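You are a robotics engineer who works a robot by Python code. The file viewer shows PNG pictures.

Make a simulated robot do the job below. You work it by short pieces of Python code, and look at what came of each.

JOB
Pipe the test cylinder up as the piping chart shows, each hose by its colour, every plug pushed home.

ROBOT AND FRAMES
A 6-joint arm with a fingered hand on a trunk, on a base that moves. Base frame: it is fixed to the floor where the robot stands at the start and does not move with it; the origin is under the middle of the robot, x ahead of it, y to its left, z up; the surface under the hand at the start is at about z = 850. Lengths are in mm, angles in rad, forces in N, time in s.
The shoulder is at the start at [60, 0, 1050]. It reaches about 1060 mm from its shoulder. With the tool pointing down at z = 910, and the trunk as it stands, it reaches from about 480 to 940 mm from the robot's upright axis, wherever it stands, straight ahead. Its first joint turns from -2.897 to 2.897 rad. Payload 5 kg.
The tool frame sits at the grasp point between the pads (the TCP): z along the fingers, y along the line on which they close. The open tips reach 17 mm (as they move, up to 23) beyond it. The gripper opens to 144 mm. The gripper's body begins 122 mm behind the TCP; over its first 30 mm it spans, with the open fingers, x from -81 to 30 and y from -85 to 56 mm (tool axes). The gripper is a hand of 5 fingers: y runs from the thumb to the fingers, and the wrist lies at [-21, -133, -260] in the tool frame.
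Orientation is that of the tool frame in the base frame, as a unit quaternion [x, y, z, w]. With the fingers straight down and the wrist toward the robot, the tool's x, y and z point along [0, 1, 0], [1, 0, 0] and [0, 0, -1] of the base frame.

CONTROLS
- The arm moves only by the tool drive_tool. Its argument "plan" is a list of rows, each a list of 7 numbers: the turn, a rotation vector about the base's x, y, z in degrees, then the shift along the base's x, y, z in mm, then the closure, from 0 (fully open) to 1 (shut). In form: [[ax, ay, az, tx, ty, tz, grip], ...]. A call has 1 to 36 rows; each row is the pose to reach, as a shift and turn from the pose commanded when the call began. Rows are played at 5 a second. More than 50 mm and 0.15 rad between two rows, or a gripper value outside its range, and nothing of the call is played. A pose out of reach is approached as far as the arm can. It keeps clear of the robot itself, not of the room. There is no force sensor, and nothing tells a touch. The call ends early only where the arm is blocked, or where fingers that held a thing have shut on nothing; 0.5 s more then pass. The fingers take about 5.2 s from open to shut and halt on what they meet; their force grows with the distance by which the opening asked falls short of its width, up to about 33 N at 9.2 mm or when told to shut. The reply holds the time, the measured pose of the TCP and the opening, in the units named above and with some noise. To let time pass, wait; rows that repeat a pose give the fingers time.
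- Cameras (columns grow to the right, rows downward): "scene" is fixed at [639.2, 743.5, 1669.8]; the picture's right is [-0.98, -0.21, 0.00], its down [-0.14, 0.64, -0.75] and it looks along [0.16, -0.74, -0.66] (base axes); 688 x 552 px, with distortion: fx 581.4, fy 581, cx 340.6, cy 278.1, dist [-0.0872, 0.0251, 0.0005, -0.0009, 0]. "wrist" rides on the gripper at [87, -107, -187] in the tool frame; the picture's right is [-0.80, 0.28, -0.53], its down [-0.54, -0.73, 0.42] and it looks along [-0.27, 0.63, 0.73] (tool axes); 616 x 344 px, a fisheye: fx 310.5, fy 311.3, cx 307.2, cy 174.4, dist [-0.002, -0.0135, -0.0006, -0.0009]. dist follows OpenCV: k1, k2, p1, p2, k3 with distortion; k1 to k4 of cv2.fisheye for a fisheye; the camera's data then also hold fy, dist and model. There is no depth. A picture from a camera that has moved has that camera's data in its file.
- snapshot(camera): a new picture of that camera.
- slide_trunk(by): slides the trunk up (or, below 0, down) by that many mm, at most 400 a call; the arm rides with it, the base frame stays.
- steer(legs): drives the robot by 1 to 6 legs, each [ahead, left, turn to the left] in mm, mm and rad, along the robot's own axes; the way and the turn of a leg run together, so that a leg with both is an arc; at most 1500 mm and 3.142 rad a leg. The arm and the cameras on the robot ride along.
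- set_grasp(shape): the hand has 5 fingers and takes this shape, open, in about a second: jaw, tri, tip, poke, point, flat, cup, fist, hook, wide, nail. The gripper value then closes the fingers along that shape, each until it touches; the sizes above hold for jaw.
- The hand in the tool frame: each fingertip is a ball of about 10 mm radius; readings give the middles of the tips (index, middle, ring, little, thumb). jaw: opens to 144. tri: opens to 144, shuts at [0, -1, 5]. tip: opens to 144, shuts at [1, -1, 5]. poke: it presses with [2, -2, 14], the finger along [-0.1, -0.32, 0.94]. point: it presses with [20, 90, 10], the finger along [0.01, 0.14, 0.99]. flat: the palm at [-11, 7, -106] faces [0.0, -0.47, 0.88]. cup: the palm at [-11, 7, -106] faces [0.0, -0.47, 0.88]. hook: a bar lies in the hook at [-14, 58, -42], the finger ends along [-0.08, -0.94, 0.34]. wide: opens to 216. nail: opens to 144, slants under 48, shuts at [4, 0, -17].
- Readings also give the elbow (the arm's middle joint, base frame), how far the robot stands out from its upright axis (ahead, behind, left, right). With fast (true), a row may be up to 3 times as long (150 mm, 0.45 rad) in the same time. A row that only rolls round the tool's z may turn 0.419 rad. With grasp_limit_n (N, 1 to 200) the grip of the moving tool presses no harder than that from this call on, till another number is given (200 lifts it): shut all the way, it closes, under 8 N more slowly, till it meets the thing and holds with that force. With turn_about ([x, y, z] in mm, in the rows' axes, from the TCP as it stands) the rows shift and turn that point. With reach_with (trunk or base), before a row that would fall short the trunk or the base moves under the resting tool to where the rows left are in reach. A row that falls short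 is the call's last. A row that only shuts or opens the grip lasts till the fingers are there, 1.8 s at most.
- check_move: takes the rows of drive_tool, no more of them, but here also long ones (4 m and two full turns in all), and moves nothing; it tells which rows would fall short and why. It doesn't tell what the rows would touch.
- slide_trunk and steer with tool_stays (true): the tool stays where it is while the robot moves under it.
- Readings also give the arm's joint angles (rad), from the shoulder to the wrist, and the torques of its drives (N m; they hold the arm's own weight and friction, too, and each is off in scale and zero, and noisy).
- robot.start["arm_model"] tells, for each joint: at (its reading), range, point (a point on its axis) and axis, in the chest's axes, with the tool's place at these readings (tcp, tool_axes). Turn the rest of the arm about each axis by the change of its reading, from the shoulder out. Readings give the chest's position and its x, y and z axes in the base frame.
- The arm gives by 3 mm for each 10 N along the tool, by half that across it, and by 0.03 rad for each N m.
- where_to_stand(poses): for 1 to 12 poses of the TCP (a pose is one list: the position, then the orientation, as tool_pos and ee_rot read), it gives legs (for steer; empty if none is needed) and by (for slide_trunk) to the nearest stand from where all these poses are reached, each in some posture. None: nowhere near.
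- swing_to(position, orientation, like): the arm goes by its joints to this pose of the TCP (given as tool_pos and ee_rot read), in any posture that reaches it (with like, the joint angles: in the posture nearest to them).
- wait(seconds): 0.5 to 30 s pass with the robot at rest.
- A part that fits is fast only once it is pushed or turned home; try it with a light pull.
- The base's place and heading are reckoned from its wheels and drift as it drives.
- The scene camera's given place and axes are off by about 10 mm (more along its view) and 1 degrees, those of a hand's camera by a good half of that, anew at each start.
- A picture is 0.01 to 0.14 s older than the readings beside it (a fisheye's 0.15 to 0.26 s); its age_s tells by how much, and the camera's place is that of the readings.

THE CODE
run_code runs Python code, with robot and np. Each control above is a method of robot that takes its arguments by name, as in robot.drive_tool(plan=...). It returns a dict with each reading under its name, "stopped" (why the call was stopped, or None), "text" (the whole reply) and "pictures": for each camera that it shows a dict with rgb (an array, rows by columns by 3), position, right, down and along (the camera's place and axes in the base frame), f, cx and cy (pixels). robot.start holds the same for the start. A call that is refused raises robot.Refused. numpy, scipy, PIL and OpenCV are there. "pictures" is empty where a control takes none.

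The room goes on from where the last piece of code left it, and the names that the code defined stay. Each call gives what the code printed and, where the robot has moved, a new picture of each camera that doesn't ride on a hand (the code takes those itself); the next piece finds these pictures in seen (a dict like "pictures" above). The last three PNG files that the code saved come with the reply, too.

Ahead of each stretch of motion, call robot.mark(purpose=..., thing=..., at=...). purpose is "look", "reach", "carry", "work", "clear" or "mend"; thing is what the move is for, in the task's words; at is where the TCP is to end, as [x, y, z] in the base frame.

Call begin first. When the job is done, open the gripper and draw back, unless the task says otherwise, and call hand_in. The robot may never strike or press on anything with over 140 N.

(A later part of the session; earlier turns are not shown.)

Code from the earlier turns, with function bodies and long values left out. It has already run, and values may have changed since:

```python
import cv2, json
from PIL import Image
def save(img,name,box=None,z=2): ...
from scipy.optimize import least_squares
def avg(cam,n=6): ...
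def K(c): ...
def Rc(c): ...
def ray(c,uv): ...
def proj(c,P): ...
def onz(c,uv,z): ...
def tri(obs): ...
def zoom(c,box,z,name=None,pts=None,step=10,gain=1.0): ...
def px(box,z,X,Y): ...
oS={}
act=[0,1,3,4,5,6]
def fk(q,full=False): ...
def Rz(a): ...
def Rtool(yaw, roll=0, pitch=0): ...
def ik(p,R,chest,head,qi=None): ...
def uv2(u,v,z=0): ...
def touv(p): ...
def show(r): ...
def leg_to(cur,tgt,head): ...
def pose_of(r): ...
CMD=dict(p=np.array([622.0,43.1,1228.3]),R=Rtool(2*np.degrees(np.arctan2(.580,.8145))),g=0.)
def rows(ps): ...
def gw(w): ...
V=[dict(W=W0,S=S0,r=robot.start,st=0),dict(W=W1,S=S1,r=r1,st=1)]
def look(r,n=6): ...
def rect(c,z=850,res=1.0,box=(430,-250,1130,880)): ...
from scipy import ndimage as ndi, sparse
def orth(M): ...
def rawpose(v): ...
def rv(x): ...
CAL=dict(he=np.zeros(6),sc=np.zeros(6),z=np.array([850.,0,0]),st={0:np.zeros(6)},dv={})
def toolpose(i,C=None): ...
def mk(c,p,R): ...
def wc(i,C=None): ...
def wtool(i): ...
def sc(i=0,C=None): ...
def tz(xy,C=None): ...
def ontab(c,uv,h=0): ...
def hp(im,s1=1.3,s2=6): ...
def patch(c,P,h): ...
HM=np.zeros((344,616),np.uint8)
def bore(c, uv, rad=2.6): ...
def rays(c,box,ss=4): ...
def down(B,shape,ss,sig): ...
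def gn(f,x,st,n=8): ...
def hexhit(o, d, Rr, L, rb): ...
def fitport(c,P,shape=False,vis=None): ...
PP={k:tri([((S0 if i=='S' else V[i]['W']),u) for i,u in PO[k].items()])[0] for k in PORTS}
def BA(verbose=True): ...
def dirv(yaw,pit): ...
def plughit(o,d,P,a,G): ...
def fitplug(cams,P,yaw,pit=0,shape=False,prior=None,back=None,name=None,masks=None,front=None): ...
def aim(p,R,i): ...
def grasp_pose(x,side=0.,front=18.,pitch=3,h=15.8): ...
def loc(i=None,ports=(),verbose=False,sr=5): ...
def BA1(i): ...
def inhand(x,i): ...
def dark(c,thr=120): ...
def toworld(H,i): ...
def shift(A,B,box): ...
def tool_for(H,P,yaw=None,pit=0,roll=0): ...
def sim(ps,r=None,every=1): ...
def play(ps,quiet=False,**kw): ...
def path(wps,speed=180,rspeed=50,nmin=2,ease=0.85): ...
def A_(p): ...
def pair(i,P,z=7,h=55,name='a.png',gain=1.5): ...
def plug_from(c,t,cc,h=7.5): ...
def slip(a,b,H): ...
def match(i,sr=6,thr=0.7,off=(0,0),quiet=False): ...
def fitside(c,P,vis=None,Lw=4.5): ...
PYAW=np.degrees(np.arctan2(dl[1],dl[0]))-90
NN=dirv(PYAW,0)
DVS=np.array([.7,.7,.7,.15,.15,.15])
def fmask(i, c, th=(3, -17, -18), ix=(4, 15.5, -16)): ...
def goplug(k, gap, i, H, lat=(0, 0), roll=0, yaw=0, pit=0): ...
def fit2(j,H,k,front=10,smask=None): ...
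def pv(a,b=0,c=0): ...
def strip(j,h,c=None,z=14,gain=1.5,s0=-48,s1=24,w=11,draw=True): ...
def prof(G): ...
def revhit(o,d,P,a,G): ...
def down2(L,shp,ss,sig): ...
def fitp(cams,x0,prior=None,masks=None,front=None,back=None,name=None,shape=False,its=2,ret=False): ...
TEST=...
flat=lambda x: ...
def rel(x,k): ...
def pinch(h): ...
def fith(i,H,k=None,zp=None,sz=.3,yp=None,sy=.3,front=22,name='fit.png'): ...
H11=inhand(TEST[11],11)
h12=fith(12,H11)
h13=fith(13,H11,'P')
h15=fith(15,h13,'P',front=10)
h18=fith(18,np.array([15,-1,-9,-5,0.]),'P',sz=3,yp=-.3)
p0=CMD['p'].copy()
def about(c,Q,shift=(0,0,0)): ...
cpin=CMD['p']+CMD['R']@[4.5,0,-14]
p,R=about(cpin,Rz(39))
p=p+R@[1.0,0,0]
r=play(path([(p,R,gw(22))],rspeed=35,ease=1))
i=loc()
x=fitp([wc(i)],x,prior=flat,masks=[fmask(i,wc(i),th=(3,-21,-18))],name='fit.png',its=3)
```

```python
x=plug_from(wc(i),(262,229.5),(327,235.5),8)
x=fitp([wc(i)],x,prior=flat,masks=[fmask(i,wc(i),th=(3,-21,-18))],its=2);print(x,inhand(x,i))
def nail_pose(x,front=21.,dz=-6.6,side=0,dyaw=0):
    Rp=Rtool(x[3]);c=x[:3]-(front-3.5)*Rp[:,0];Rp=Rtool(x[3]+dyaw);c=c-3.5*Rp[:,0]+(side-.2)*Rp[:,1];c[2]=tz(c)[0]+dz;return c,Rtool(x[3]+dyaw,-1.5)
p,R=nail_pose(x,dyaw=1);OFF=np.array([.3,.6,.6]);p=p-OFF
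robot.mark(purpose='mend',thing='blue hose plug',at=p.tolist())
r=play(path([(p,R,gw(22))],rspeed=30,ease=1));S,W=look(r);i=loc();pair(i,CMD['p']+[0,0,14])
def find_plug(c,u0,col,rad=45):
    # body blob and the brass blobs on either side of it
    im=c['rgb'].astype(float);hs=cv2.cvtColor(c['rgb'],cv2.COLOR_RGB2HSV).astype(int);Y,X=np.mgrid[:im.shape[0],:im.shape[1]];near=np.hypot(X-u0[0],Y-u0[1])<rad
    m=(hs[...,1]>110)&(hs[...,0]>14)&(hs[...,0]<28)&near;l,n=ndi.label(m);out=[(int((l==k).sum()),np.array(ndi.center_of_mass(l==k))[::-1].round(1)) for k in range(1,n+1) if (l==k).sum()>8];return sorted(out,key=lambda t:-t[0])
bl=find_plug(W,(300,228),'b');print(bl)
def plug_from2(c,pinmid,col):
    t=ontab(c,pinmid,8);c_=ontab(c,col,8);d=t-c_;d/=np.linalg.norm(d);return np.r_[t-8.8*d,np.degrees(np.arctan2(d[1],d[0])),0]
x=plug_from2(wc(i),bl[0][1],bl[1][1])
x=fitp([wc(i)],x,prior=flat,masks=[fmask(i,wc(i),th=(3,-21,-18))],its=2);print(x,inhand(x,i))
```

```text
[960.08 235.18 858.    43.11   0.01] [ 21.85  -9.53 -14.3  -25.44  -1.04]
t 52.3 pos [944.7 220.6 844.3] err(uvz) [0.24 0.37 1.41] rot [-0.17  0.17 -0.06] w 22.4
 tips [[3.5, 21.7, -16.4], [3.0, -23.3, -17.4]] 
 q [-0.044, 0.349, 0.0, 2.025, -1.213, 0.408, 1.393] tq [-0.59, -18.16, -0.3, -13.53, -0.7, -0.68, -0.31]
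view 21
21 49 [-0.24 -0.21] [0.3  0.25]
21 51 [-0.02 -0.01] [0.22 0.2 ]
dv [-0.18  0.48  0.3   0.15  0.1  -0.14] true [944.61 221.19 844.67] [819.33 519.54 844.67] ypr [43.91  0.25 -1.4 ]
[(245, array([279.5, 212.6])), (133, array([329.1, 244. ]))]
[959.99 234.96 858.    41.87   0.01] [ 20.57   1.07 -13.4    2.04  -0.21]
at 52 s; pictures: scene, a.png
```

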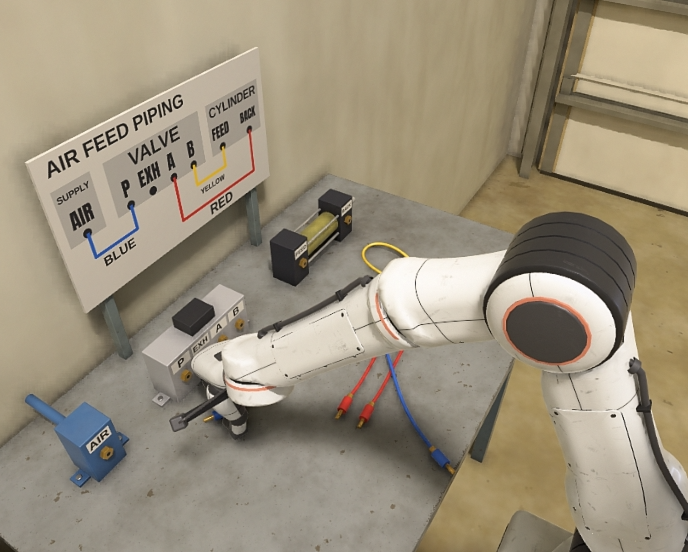

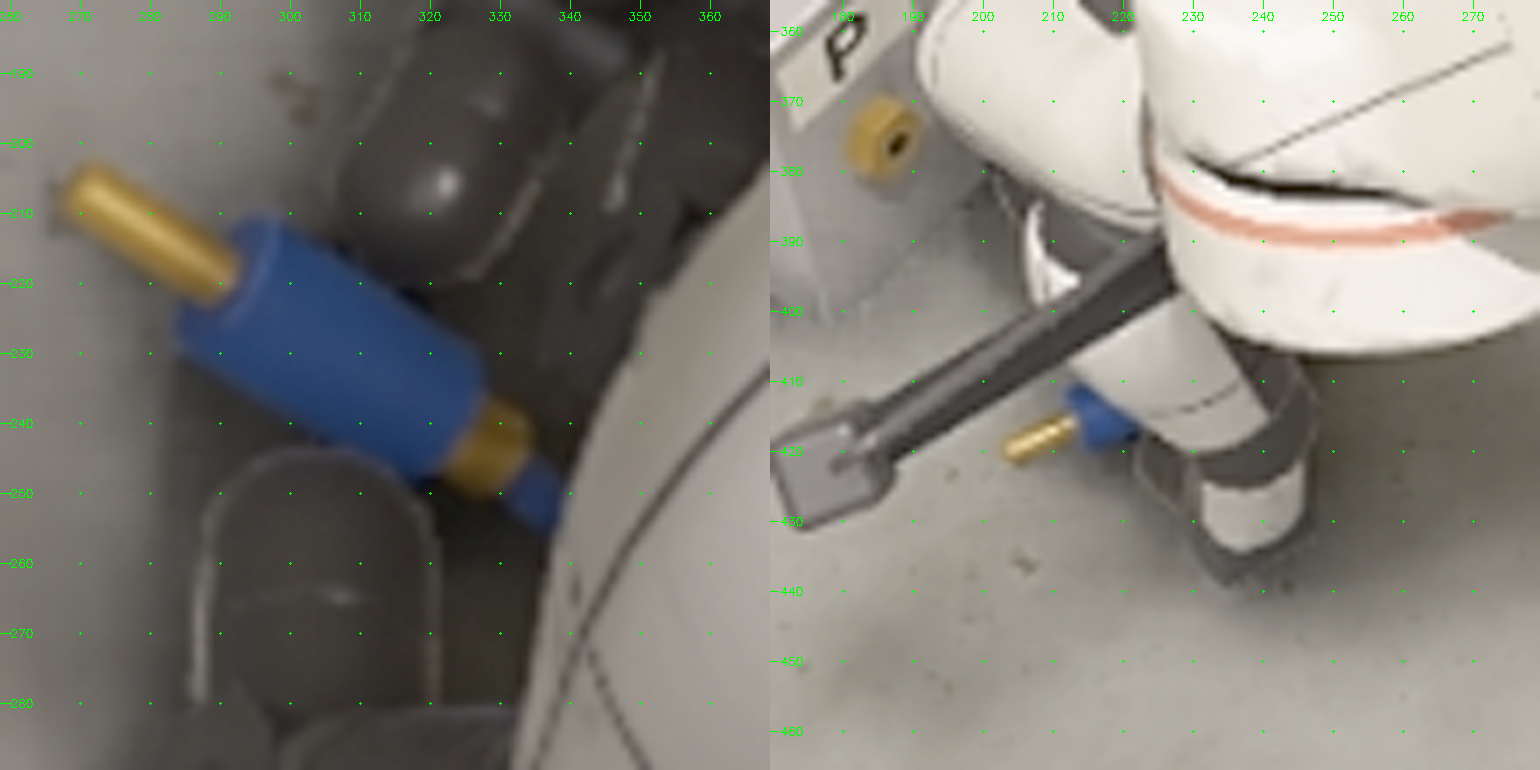

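```python
robot.mark(purpose='reach',thing='blue hose plug',at=CMD['p'].tolist())
r=play([(CMD['p'],CMD['R'],1.)],grasp_limit_n=12);S,W=look(r);i=loc();iG=i
x=fitp([wc(i)],x,prior=flat,masks=[fmask(i,wc(i))],its=2);H=inhand(x,i);HG=H.copy();print(x,H,pinch(H))
def goplug(k,gap,i,H,lat=(0,0),roll=0,yaw=0,pit=0):
    p,R=tool_for(H,PP[k]-NN*gap+pv(0,*lat),PYAW+yaw,pit,roll)
    return aim(p,R,i) if i is not None else (p-OFF,R)
Hx=H+[0,-.7,-.7,-2,-2.5]
p,R=goplug('P',52,None,Hx)
robot.mark(purpose='carry',thing='blue hose plug to port P',at=p.tolist())
ps=path([(CMD['p']+[0,0,16],CMD['R'],1.,35),(p,R,1.)],speed=60,rspeed=32,ease=1)
r=play(ps);S,W=look(r);i=loc();pair(i,toworld(H,i)[:3]);slip(iG,i,H)
h=fith(i,H,'P')
Image.fromarray(np.vstack([strip(iG,HG),strip(i,HG),strip(i,h)])).save('b.png')
```

```text
t 53.6 pos [945.8 221.6 843.3] err(uvz) [0.95 1.68 0.41] rot [-0.15  0.42 -0.17] w 12.4
 tips [[4.9, 14.1, -16.8], [3.2, -16.7, -19.1]] 
 q [-0.044, 0.351, 0.0, 2.023, -1.21, 0.41, 1.391] tq [0.04, -19.35, -0.3, -16.28, -1.0, -0.21, -0.28]
view 22
22 50 [ 1.12 -0.09] [0.26 0.25]
22 51 [ 0.01 -0.01] [0.25 0.21]
dv [-1.06  0.02  0.17  0.07  0.01  0.1 ] true [944.55 221.59 843.51] [819.14 519.89 843.51] ypr [44.09  0.35 -1.29]
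[958.12 237.16 858.    45.25   0.01] [ 20.49  -1.42 -14.65  -1.15  -0.38] [  3.5   -1.08 -14.54]
t 56.9 pos [945.4 218.4 884.4] err(uvz) [ 0.08  0.28 -0.59] rot [-0.05  0.14 -0.13] w 11.8
 tips [[3.5, 14.6, -16.7], [3.2, -16.7, -19.1]] 
 q [-0.175, 0.63, 0.0, 1.452, -1.112, 1.604, 1.562] tq [-0.41, -25.35, -0.41, -16.14, -2.49, 0.17, -0.23]
view 23
23 30 [-1.83 -1.  ] [0.64 0.45]
23 44 [ 0.11 -0.09] [0.28 0.38]
dv [-0.35  0.75 -0.05  0.11 -0.06  0.45] true [945.2  219.21 884.54] [820.54 517.86 884.54] ypr [-22.66   3.01  -0.17]
px shift tip/front/collar [[-0.5, 0.6, 0.99], [0.1, 0.5, 0.98], [-0.1, -0.6, 0.97]]
23 in hand [ 20.74  -2.16 -15.63  -3.21  -3.59] pinch [  3.5   -1.19 -14.54]
P tip [-34.47   0.56  -0.65] front [-52.17   0.45  -0.83] yaw 0.4 pitch 0.6
at 57 s; pictures: scene, a.png, fit.png, b.png
```

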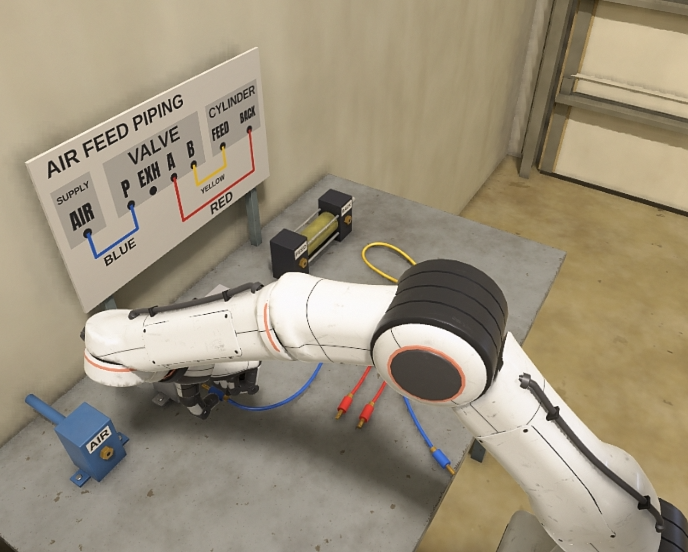

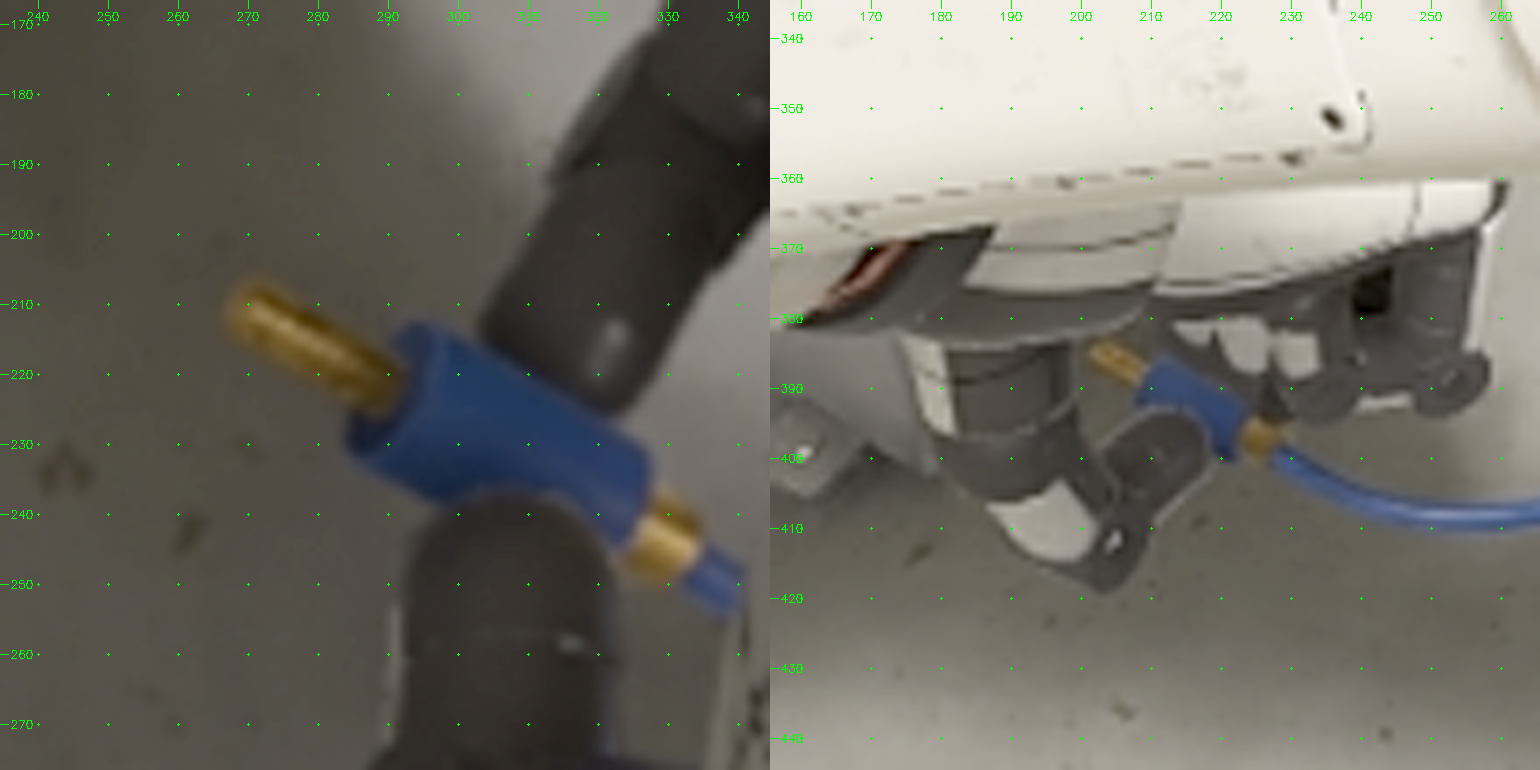

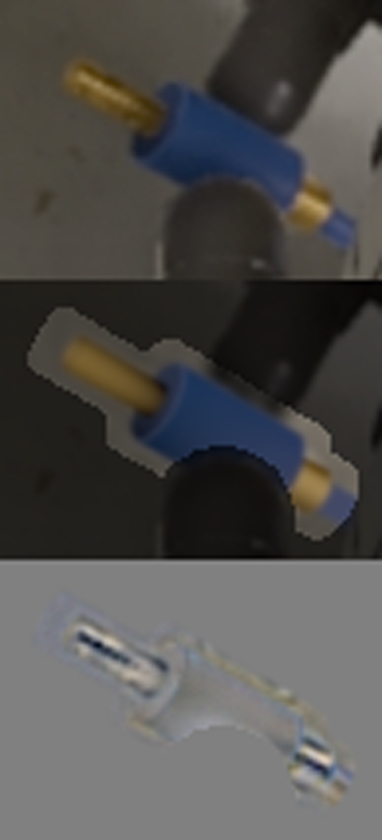

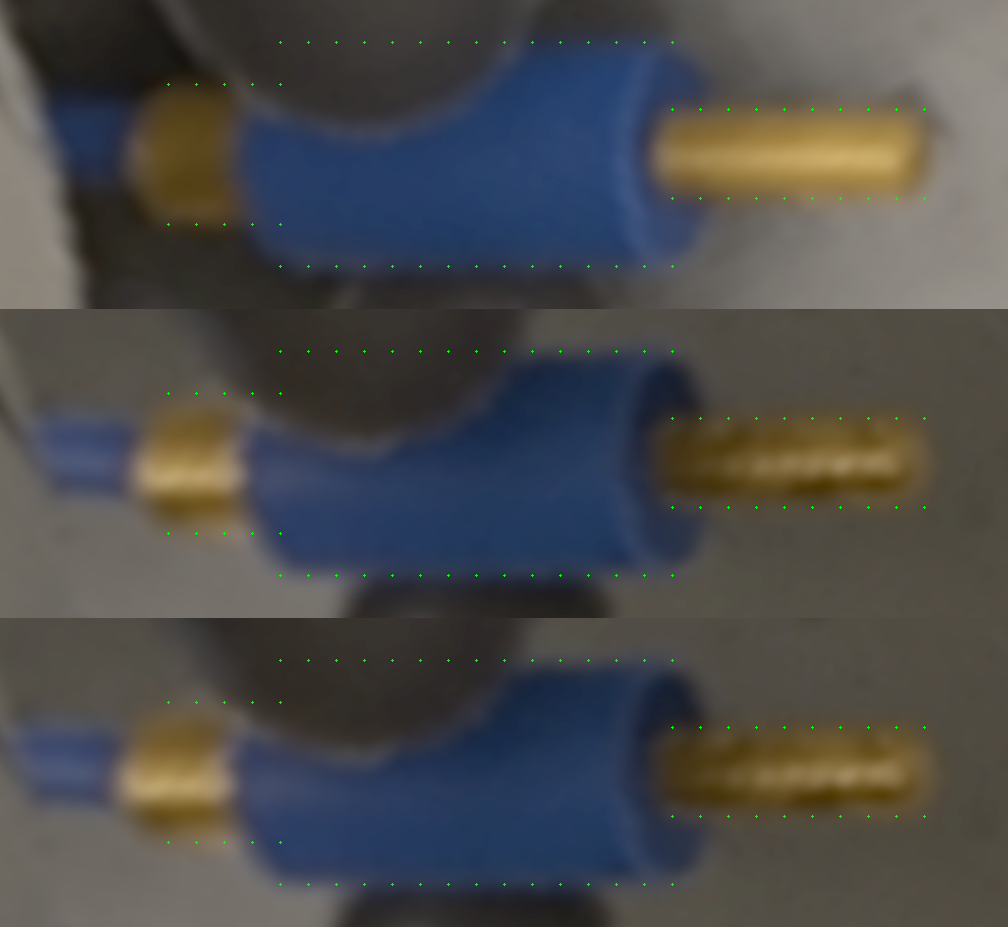

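```python
def fit2(j,H,k,front=22,ms=None,prior=None):
    x=toworld(H,j);cams=[sc(j),wc(j)];ms=ms or [fmask(j,c) for c in cams]
    x=fitp(cams,x,front=[front,front],masks=ms,name='fit.png',prior=prior);h=inhand(x,j)
    print('2-view in hand',h,pinch(h));rel(x,k);return h
h2=fit2(i,h,'P')
x=toworld(h,i);z0=(x[:3]-17*dirv(x[3],x[4]))[2]
xs=fitp([sc(i)],x,masks=[fmask(i,sc(i))],prior=lambda x:[((x[:3]-17*dirv(x[3],x[4]))[2]-z0)/.02]);rel(xs,'P')
vis=[]
for k in ['P','EXH','A']: print(k,fitside(wc(i),PP[k],vis,Lw=3))
Image.fromarray(np.hstack(vis)).save('ports.png')
def hexpts(k):
    a=np.radians(np.arange(6)*60+30);return np.array([PP[k]+pv(0,9.8*np.cos(t),9.8*np.sin(t)) for t in a]+[PP[k]])
u=proj(wc(i),PP['P'])[0]
zoom(W,np.r_[u-[30,30],u+[90,70]],9,'a.png',pts=np.r_[proj(wc(i),hexpts('P')),proj(wc(i),[PP['P']-NN*s for s in range(10,100,10)])],gain=1.6);
```

```text
2-view in hand [ 21.08  -2.62 -16.44  -3.46  -4.08] [  3.5   -1.55 -15.19]
P tip [-34.07   1.09   0.29] front [-51.77   0.89  -0.04] yaw 0.6 pitch 1.1
P tip [-33.54   0.96   0.99] front [-51.21   0.56  -0.03] yaw 1.3 pitch 3.3
P (array([224.96, 179.72]), array([-0.67, -0.89]), np.float64(3.6648906650208968))
EXH (array([247.09, 131.68]), array([-1.41,  3.27]), np.float64(3.0425820078897474))
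A (array([272.5 ,  91.76]), array([-0.03,  0.27]), np.float64(2.13608900998251))
at 57 s; pictures: fit.png, ports.png, a.png
```

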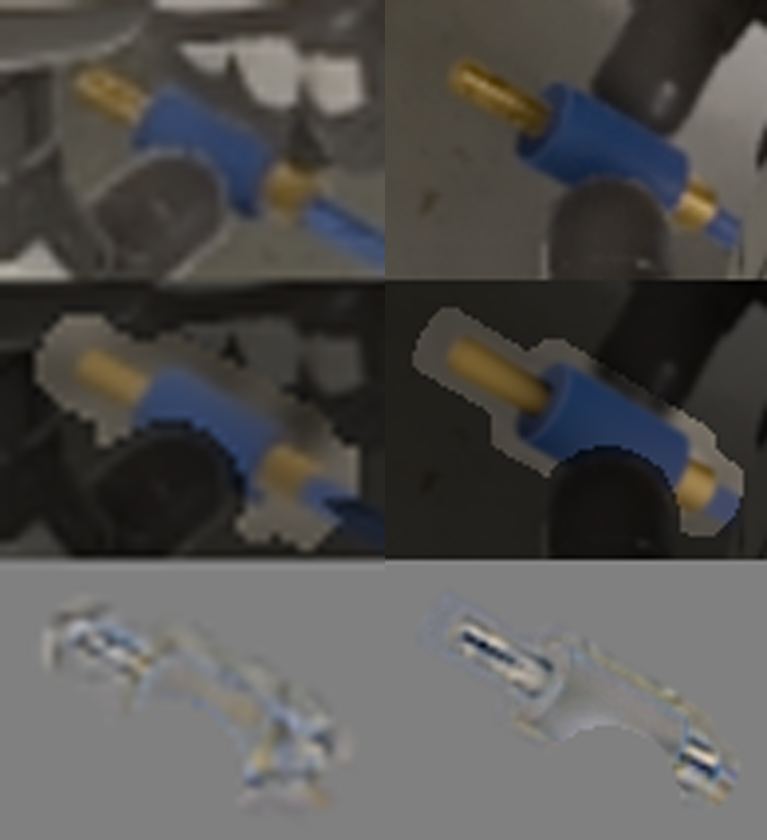

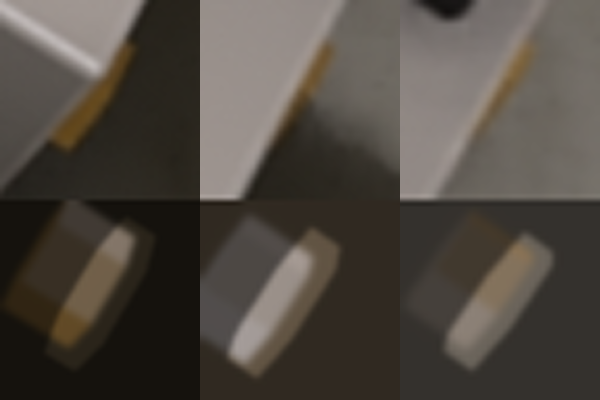

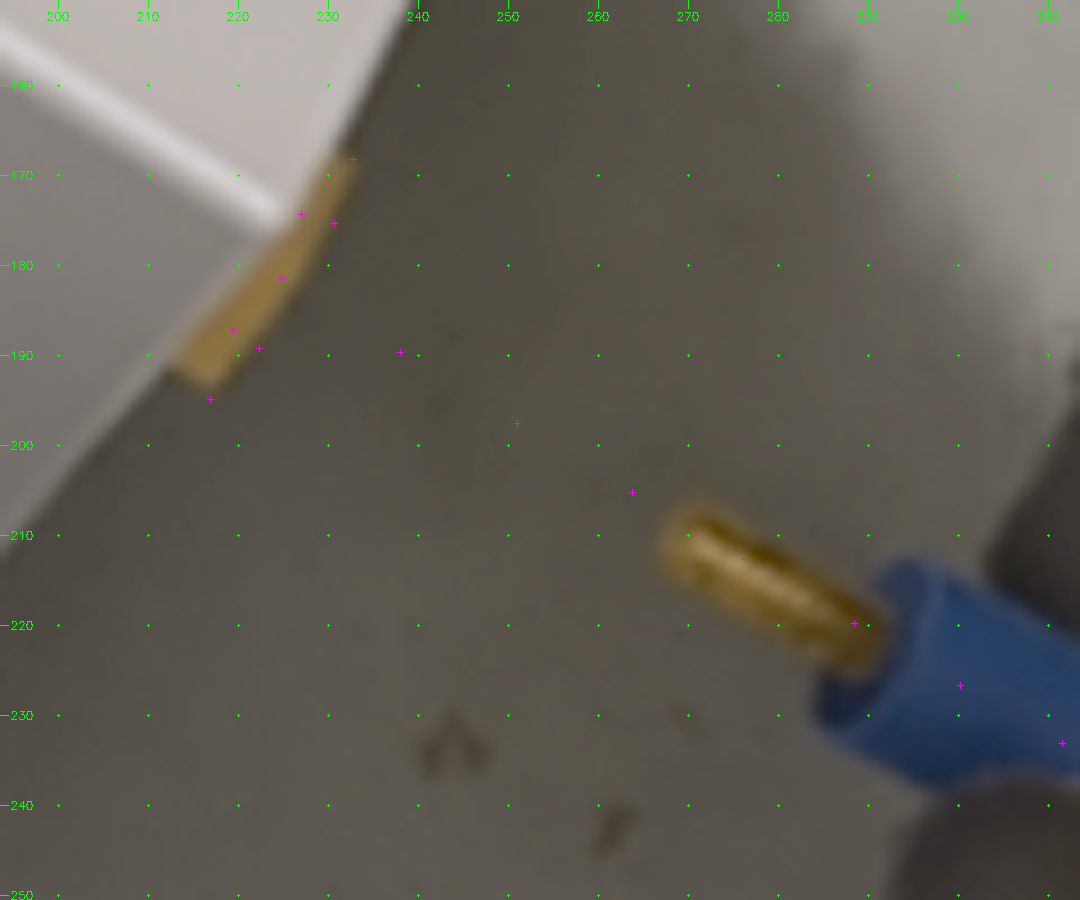

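```python
def seg_box(o,P,lo,hi):
    d=P-o;t0=(lo-o)/d;t1=(hi-o)/d;return np.minimum(t0,t1).max()<min(np.maximum(t0,t1).min(),1)
def hidden(c,P,m=14):
    Q=Rz(PYAW).T
    for k0,k1,hw,top in [('AIR','AIR',32,58),('B','P',28,80),('BACK','FEED',27,50)]:
        lo=Q@PP[k0]+[-m/2,-hw-m,-60];hi=Q@PP[k1]+[72+m,hw+m,top+m/2]
        if seg_box(Q@c['position'],Q@P,lo,hi): return True
    return False
def wwloc(i,j,sr=4):
    # locate view i against the earlier wrist view j
    cj=wc(j);g=hp(cj['rgb'],1.0,4);pk=(g==ndi.minimum_filter(g,13))&(g<-0.012)&(HM==0);X=[];U=[]
    for v,u in np.argwhere(pk):
        o,d=ray(cj,(u,v))
        if d[2]>-.45: continue
        P=ontab(cj,(u,v));ci=wc(i);ui=proj(ci,P)[0]
        if not(450<touv(P)[0]<1060) or not(0<ui[0]<615 and 0<ui[1]<343) or HM[int(ui[1]),int(ui[0])] or hidden(cj,P) or hidden(ci,P): continue
        a=patch(cj,P,9);b=patch(ci,P,9+sr)
        if a is None or b is None or (a.max(-1).astype(int)-a.min(-1)).max()>50: continue
        M=cv2.matchTemplate(hp(b,.8,2.5),hp(a,.8,2.5)[2:-2,2:-2],cv2.TM_CCOEFF_NORMED)[2:-2,2:-2];y,x=np.unravel_index(M.argmax(),M.shape)
        if M.max()<.75 or min(x,y)==0 or max(x,y)==2*sr: continue
        if M.max()-max(M[y-1,x-1],M[y+1,x+1],M[y-1,x+1],M[y+1,x-1],M[y,x-1],M[y,x+1],M[y-1,x],M[y+1,x])<0 or (M>M.max()-.12).sum()>7: continue
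        f=lambda l,m,r:0.5*(l-r)/(l-2*m+r)
        X.append(P);U.append(proj(ci,P+[x-sr+f(*M[y,x-1:x+2]),y-sr+f(*M[y-1:y+2,x]),0])[0])
    if len(X)<5: print('ww few',len(X));return
    def f(x):
        C=dict(CAL);C['dv']={i:x};return np.r_[(proj(wc(i,C),X)-np.array(U)).ravel()/.2,x/DVS]
    s=least_squares(f,CAL['dv'].get(i,np.zeros(6)),loss='cauchy',f_scale=2);CAL['dv'][i]=s.x;p,R=toolpose(i)
    print('ww',len(X),'med',np.median(np.abs(s.fun[:-6])).round(2)*.2,'dv',s.x,'true-cmd',Rz(PYAW).T@(p-V[i]['r']['cmd']['p']))
H=(2*h+h2)/3;iR=i
p,R=goplug('P',21,iR,H,lat=(-.25,.1))
robot.mark(purpose='carry',thing='blue hose plug to port P',at=p.tolist())
ps=path([(p,R,1.)],speed=28,ease=1)
r=play(ps);S,W=look(r);i=loc();wwloc(i,iR);slip(iR,i,H);rel(toworld(H,i),'P');h=fith(i,H,'P',front=10)
x=toworld(H,i);z0=(x[:3]-17*dirv(x[3],x[4]))[2];pit=x[4]
xs=fitp([sc(i)],x,masks=[fmask(i,sc(i))],front=[9],prior=lambda x:[((x[:3]-17*dirv(x[3],x[4]))[2]-z0)/.02,(x[4]-pit)/.05]);rel(xs,'P')
pair(i,toworld(H,i)[:3],z=10,h=38);Image.fromarray(np.vstack([strip(iR,H),strip(i,H)])).save('b.png')
```

```text
t 58.7 pos [975.8 206.7 885.5] err(uvz) [ 1.81  0.23 -0.44] rot [ 0.05  0.08 -0.26] w 11.8
 tips [[3.5, 14.6, -16.7], [3.2, -16.7, -19.1]] 
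 q [-0.161, 0.723, 0.0, 1.293, -1.129, 1.677, 1.477] tq [-0.38, -26.78, 0.16, -16.7, -2.44, -0.13, -0.09]
view 24
24 14 [2.13 0.2 ] [0.47 0.32]
24 15 [-0.02  0.06] [0.41 0.26]
dv [-1.99  0.18  0.16 -0.01  0.01  0.05] true [973.49 207.22 886.01] [851.19 515.84 886.01] ypr [-23.5    3.69  -0.12]
ww 20 med 0.126 dv [-2.07  0.49  0.63  0.01 -0.06  0.04] true-cmd [-0.72  0.22  0.53]
px shift tip/front/collar [[5.0, 3.5, 0.7], [0.4, 0.2, 0.99], [0.0, 0.0, 1.0]]
P tip [-3.66 -1.31  1.16] front [-21.36  -1.19   1.13] yaw -0.4 pitch 0.1
24 in hand [ 20.84  -2.14 -15.83  -2.8   -3.73] pinch [  3.5   -1.29 -14.7 ]
P tip [-3.7  -1.64  1.09] front [-21.39  -1.36   1.06] yaw -0.9 pitch 0.1
P tip [-3.19 -1.12  1.17] front [-20.89  -1.     1.13] yaw -0.4 pitch 0.1
at 59 s; pictures: scene, fit.png, a.png, b.png
```

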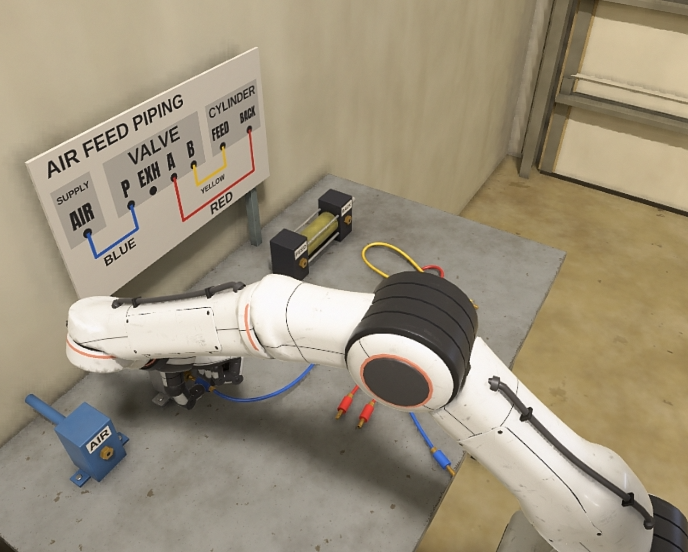

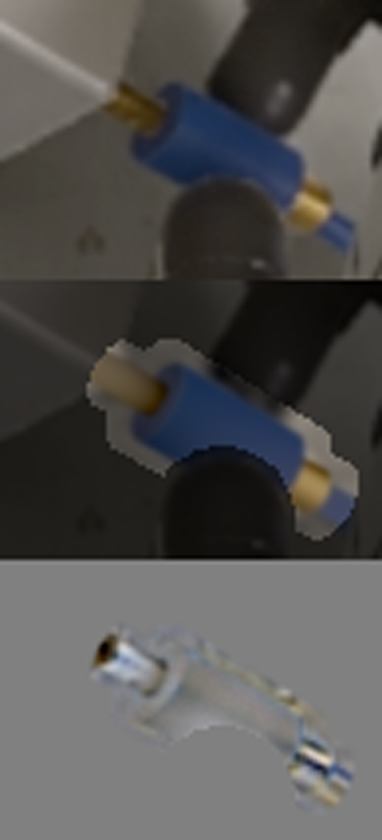

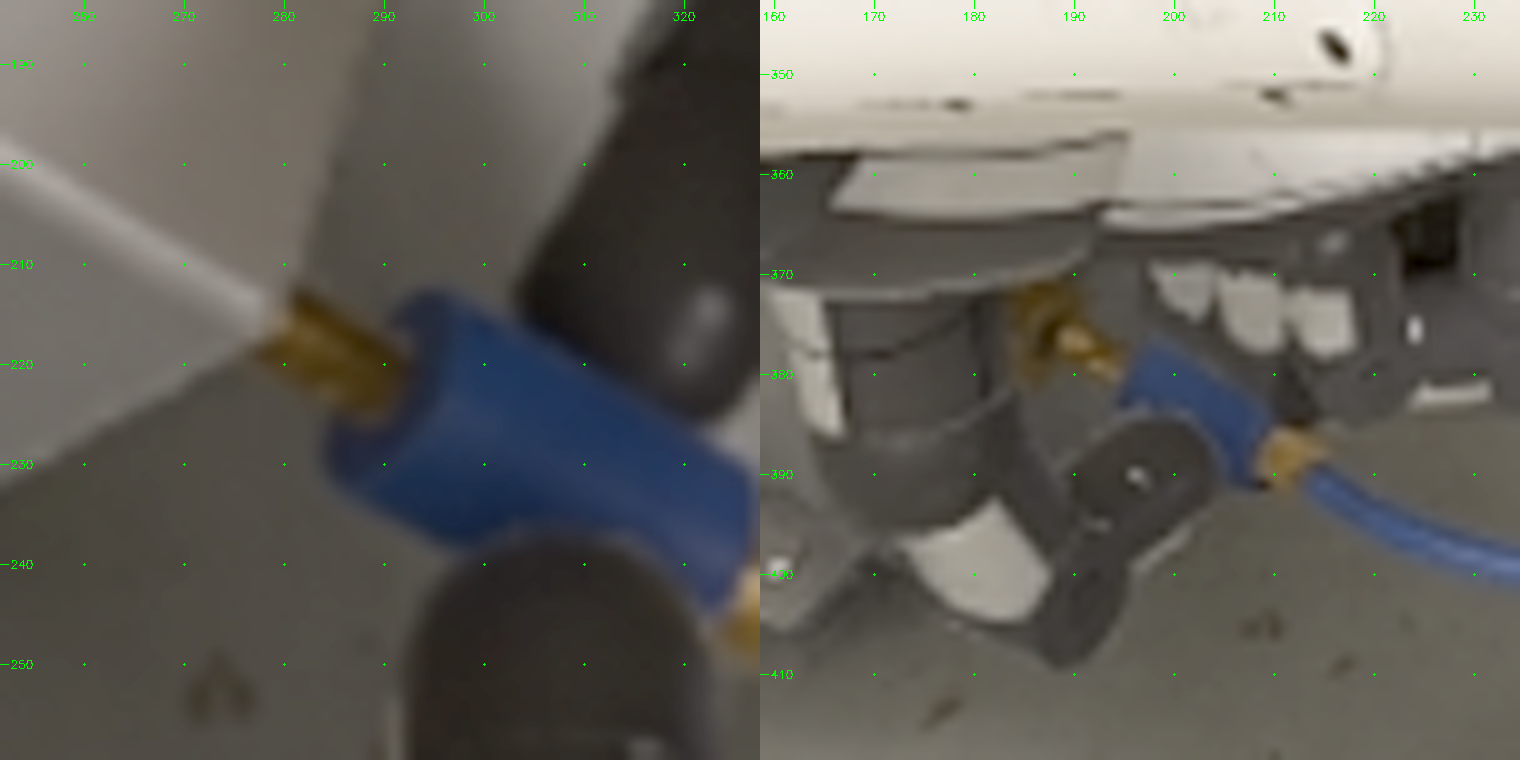

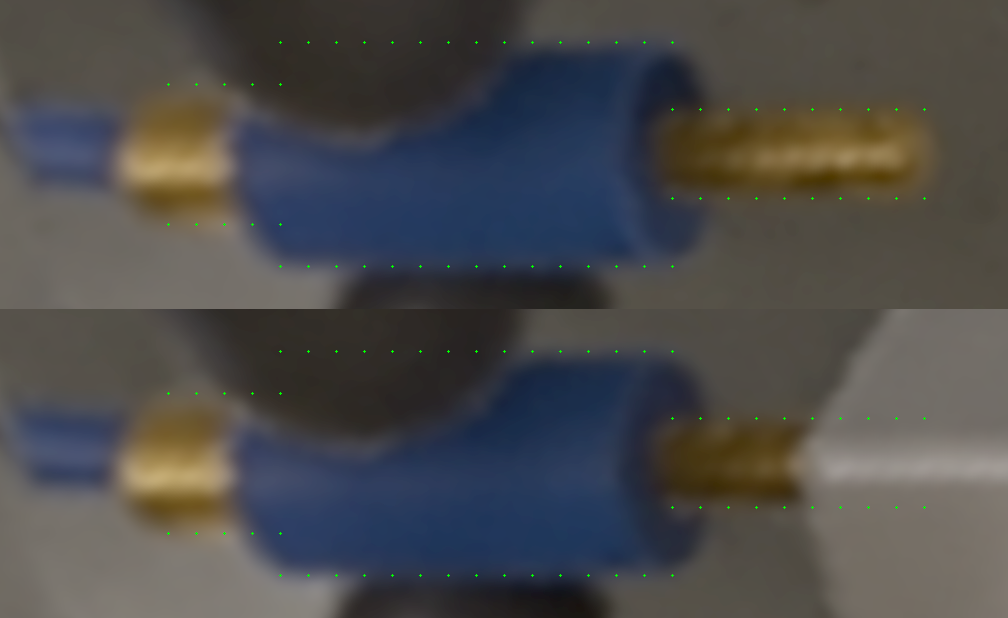

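```python
iR=i;rR=r;p0=CMD['p']+pv(0,1.15,-.85);R=CMD['R']
def force(r,r0):
    q=np.array(r['joint angles']);ax=r['chest axes'][0];Rb=Rz(np.degrees(np.arctan2(ax[1],ax[0])));f=lambda q:(lambda a:a[0]+a[1]@[25,0,-15])(fk(q))
    J=np.array([(f(q+1e-4*np.eye(7)[n])-f(q))/1e-4/1000 for n in act])@Rb.T@Rz(PYAW);d=(np.array(r['joint torques'])-r0['joint torques'])[act];w=1/np.array([.5,.6,.4,.15,.2,.08])
    F=np.linalg.lstsq(J*w[:,None],d*w,rcond=None)[0];print('push force (in,left,up)',F.round(1));return F
def scenefit(i,H,k,front=9):
    x=toworld(H,i);z0=(x[:3]-17*dirv(x[3],x[4]))[2];pit=x[4]
    xs=fitp([sc(i)],x,masks=[fmask(i,sc(i))],front=[front],prior=lambda x:[((x[:3]-17*dirv(x[3],x[4]))[2]-z0)/.02,(x[4]-pit)/.05]);print('scene:',end=' ');rel(xs,k)
force(V[16]['r'],V[15]['r'])
robot.mark(purpose='work',thing='blue hose plug into port P',at=(p0+pv(21)).tolist())
r=play([(p0+pv(s),R,1.) for s in (0.8,1.8,3,4.2,5.4,6.2,6.4)]);S,W=look(r,4);i=loc();wwloc(i,iR);slip(iR,i,H);force(r,rR);rel(toworld(H,i),'P');scenefit(i,H,'P',5)
pair(i,toworld(H,i)[:3],z=10,h=38);Image.fromarray(np.vstack([strip(iR,H),strip(i,H)])).save('b.png')
```

```text
push force (in,left,up) [3.8 0.1 1. ]
t 60.4 pos [981.  206.7 885.3] err(uvz) [0.31 0.86 0.21] rot [0.13 0.41 0.1 ] w 10.2
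 tips [[4.0, 13.8, -16.3], [2.6, -16.5, -17.6]] 
 q [-0.162, 0.75, 0.0, 1.25, -1.141, 1.703, 1.454] tq [-0.25, -27.49, -0.06, -15.63, -2.4, -0.24, -0.12]
view 25
25 7 [0.9  0.46] [0.27 0.32]
25 8 [-0.08  0.04] [0.22 0.29]
dv [-0.58 -0.5   0.14  0.02 -0.02 -0.11] true [980.47 206.11 885.47] [858.15 517.09 885.47] ypr [-23.48   4.06  -0.28]
ww 47 med 0.10200000000000001 dv [-0.82 -0.4  -0.25 -0.06 -0.04 -0.16] true-cmd [-0.25  0.14 -0.  ]
px shift tip/front/collar [[5.0, -5.0, 0.26], [2.0, 1.4, 0.93], [-0.1, -0.1, 1.0]]
push force (in,left,up) [-0.6 -0.2 -0.2]
P tip [ 3.31 -0.18 -0.5 ] front [-14.39  -0.05  -0.41] yaw -0.4 pitch -0.3
scene: P tip [ 2.9   0.12 -0.5 ] front [-14.8    0.06  -0.41] yaw 0.2 pitch -0.3
at 60 s; pictures: scene, a.png, b.png
```

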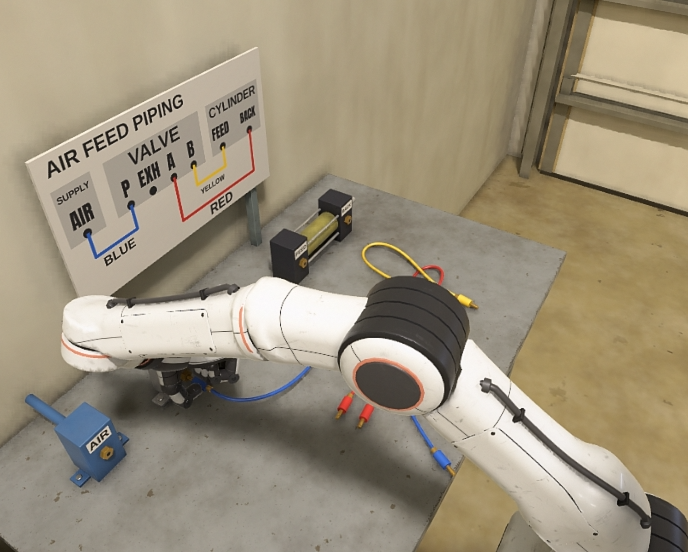

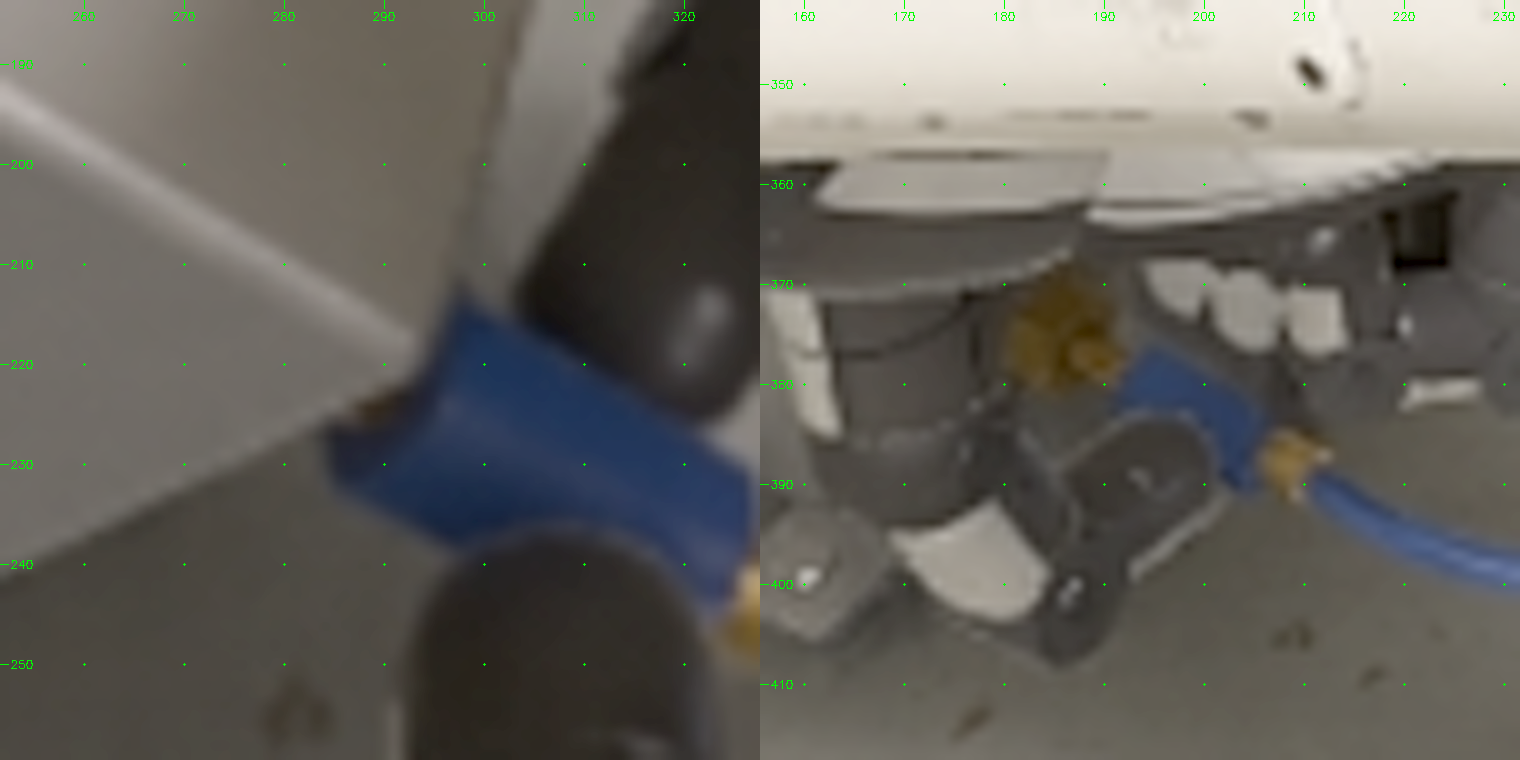

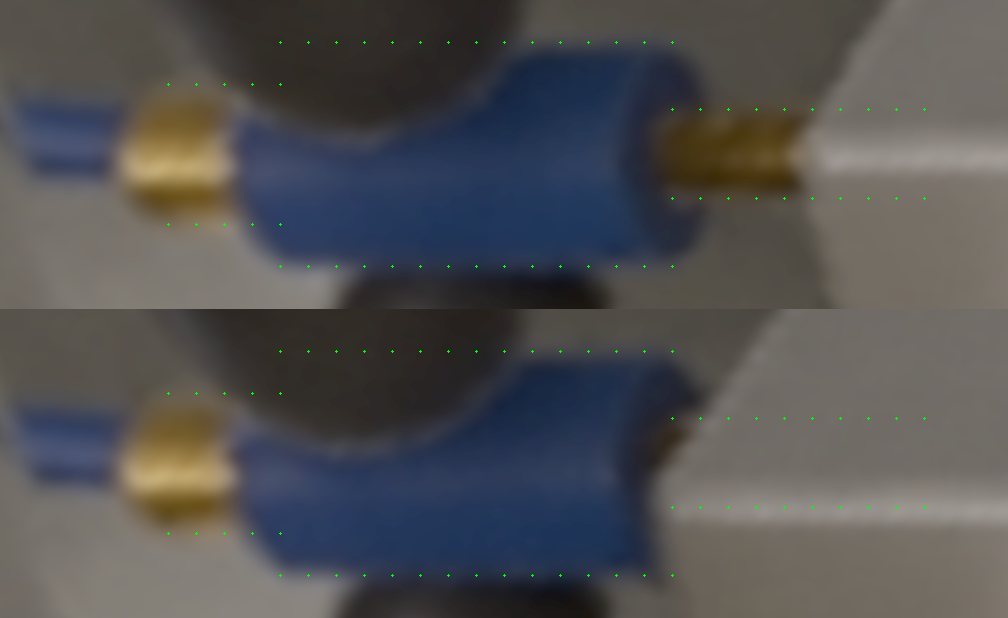

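```python
for n,us,uw in [('sol top FL',(189.8,326.2),(271.5,42.5)),('sol bot FL',(192,336),(254,68.5)),('blk top FL',oS['vtl'],(203.5,158))]:
    P,e=tri([(sc(0),us),(wc(13),uw)]);print(n,Rz(PYAW).T@(P-PP['P']),e)
print(Rz(PYAW).T@(onz(sc(0),(212.5,305.5),972)-PP['P']))
p0=CMD['p']+pv(0,0,.2);R=CMD['R']
r=play([(p0+pv(s),R,1.) for s in (1.5,3.5,5.5,7.5,8.8,9)],grasp_limit_n=20);S,W=look(r,4);i=loc();wwloc(i,iR);slip(iR,i,H);force(r,rR);rel(toworld(H,i),'P');scenefit(i,H,'P',3)
pair(i,toworld(H,i)[:3],z=10,h=38);Image.fromarray(np.vstack([strip(iR,H),strip(i,H)])).save('b.png')
```

```text
sol top FL [ 17.34 -43.18  74.03] [array([0.1, 0.3]), array([ 0.1, -0.9])]
sol bot FL [ 16.41 -41.95  52.17] [array([0. , 0.1]), array([ 0.1, -0.4])]
blk top FL [ 8.07 28.13 50.48] [array([-0.1,  0.3]), array([ 0.5, -1. ])]
[  20.09 -103.1    72.11]
t 61.7 pos [987.8 204.6 884.1] err(uvz) [-1.58  1.21 -1.19] rot [ 0.01  0.43 -0.01] w 9.4
 tips [[4.0, 13.8, -16.3], [3.1, -15.8, -18.0]] 
 q [-0.161, 0.773, 0.0, 1.211, -1.147, 1.719, 1.438] tq [-0.08, -27.98, 0.03, -18.47, -2.95, -1.45, 0.0]
view 26
26 4 [1.16 0.75] [0.33 0.52]
26 5 [-0.03  0.39] [0.57 0.31]
dv [-0.92 -0.27  0.99  0.05 -0.04  0.05] true [987.04 204.38 885.2 ] [864.93 517.62 885.2 ] ypr [-23.41   4.02  -0.26]
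ww 47 med 0.10600000000000001 dv [-0.96 -0.08  0.66 -0.03 -0.1   0.02] true-cmd [-2.33  0.9  -0.43]
px shift tip/front/collar [[3.2, 5.0, 0.29], [5.0, 5.0, 0.64], [-0.4, 0.0, 0.98]]
push force (in,left,up) [ 5.2 -0.1 -0. ]
P tip [10.21  0.63 -0.66] front [-7.49  0.72 -0.61] yaw -0.3 pitch -0.2
scene: P tip [ 9.45  0.51 -0.66] front [-8.25  0.53 -0.61] yaw -0.1 pitch -0.2
at 62 s; pictures: scene, a.png, b.png
```

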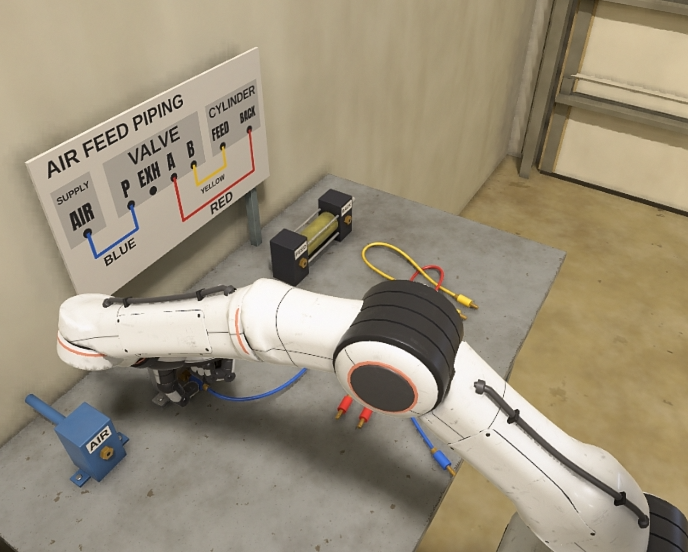

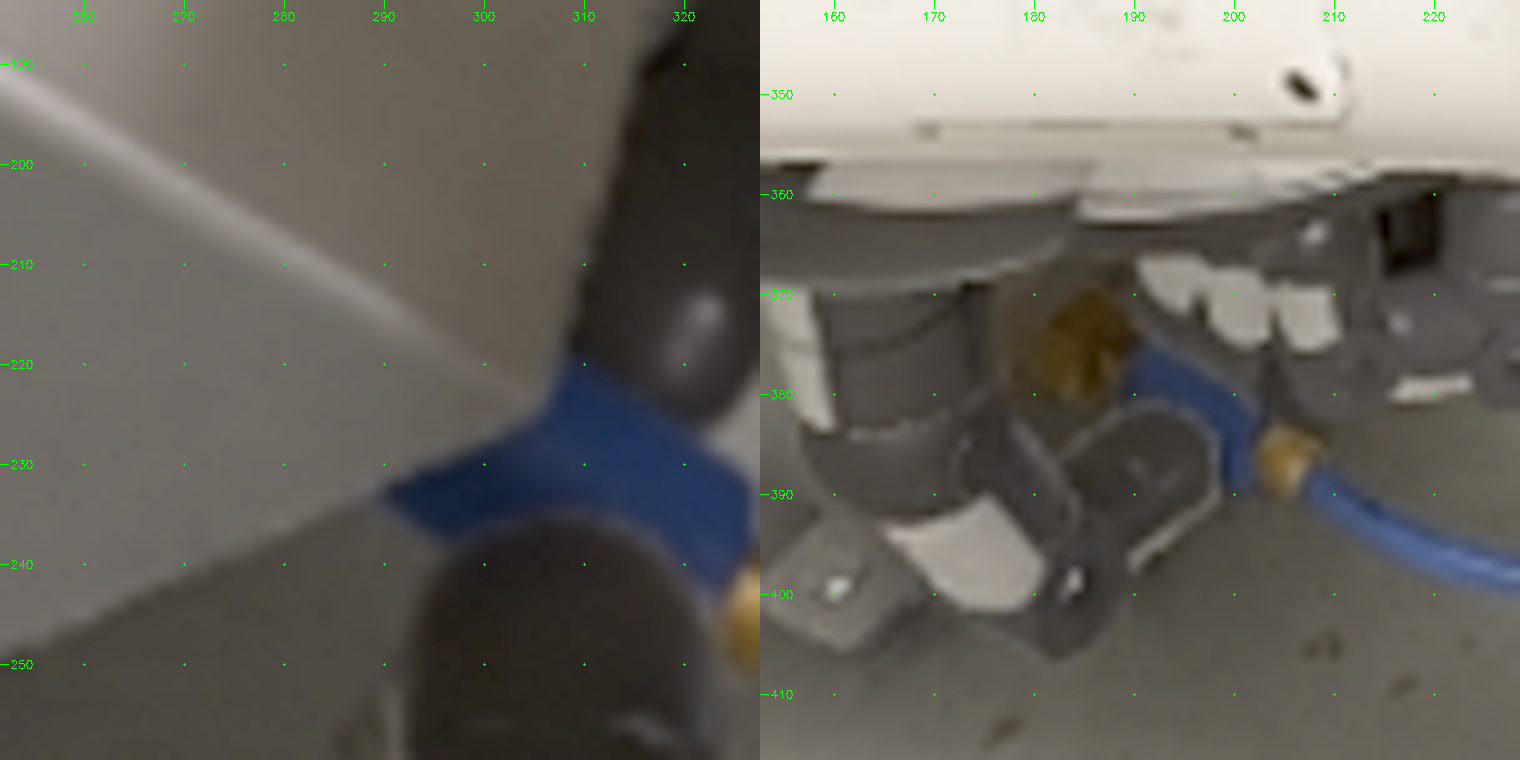

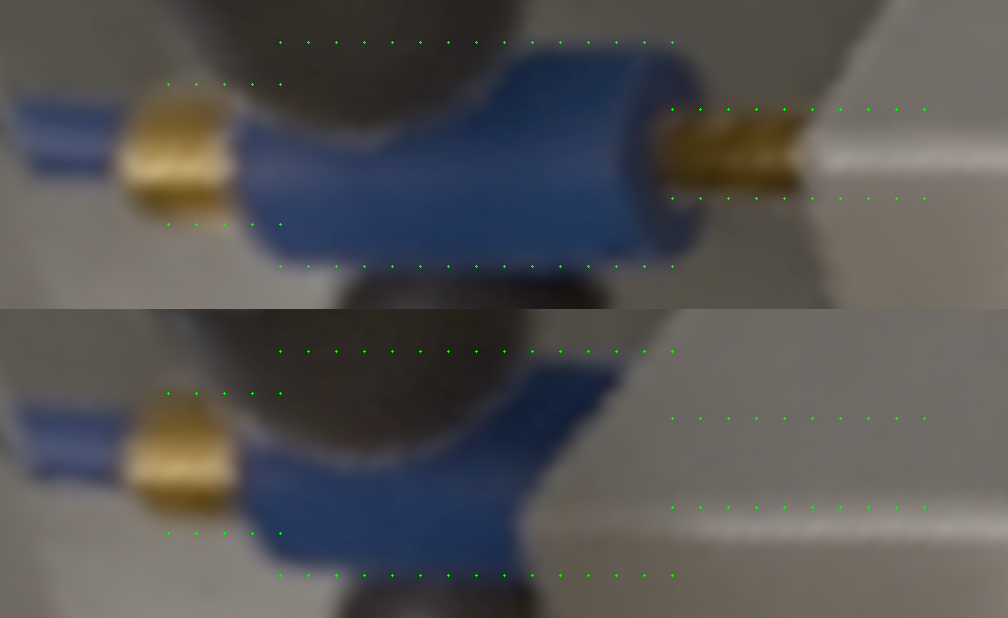

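```python
def status(r,k,front=3,sf=True):
    S,W=look(r,4);i=len(V)-1;CAL['dv'][i]=CAL['dv'][i-1].copy()*[1,1,1,0,0,0];wwloc(i,iR);slip(iR,i,H);F=force(r,rR);rel(toworld(H,i),k)
    if sf: scenefit(i,H,k,front)
    pair(i,toworld(H,i)[:3]-NN*8,z=10,h=38);return i
p0=CMD['p'].copy();R=CMD['R']
r=play([(p0+pv(s,-.04*s,.05*s),R,1.) for s in (1.5,3.5,5.5,7.5,8.8,9)],grasp_limit_n=25);i=status(r,'P')
```

```text
t 63.3 pos [994.9 201.4 886.3] err(uvz) [-2.82  0.98  0.56] rot [-0.04  0.21 -0.25] w 7.9
 tips [[4.0, 13.8, -16.3], [-1.4, -15.3, -19.1]] 
 q [-0.157, 0.798, 0.0, 1.168, -1.154, 1.738, 1.421] tq [-2.08, -28.1, -0.35, -20.36, -3.06, -3.49, 0.25]
view 27
ww 38 med 0.13799999999999998 dv [-0.46 -0.33  0.24 -0.03 -0.1  -0.12] true-cmd [-3.22  0.41  0.78]
px shift tip/front/collar [[5.0, -0.4, 0.35], [1.1, -5.0, 0.2], [5.0, 1.8, 0.98]]
push force (in,left,up) [14.4  1.9 -2.5]
P tip [18.27 -0.48  1.13] front [ 0.57 -0.27  1.13] yaw -0.7 pitch 0.0
scene: P tip [12.77  0.93  1.14] front [-4.93  0.44  1.13] yaw 1.6 pitch 0.0
at 63 s; pictures: scene, a.png
```

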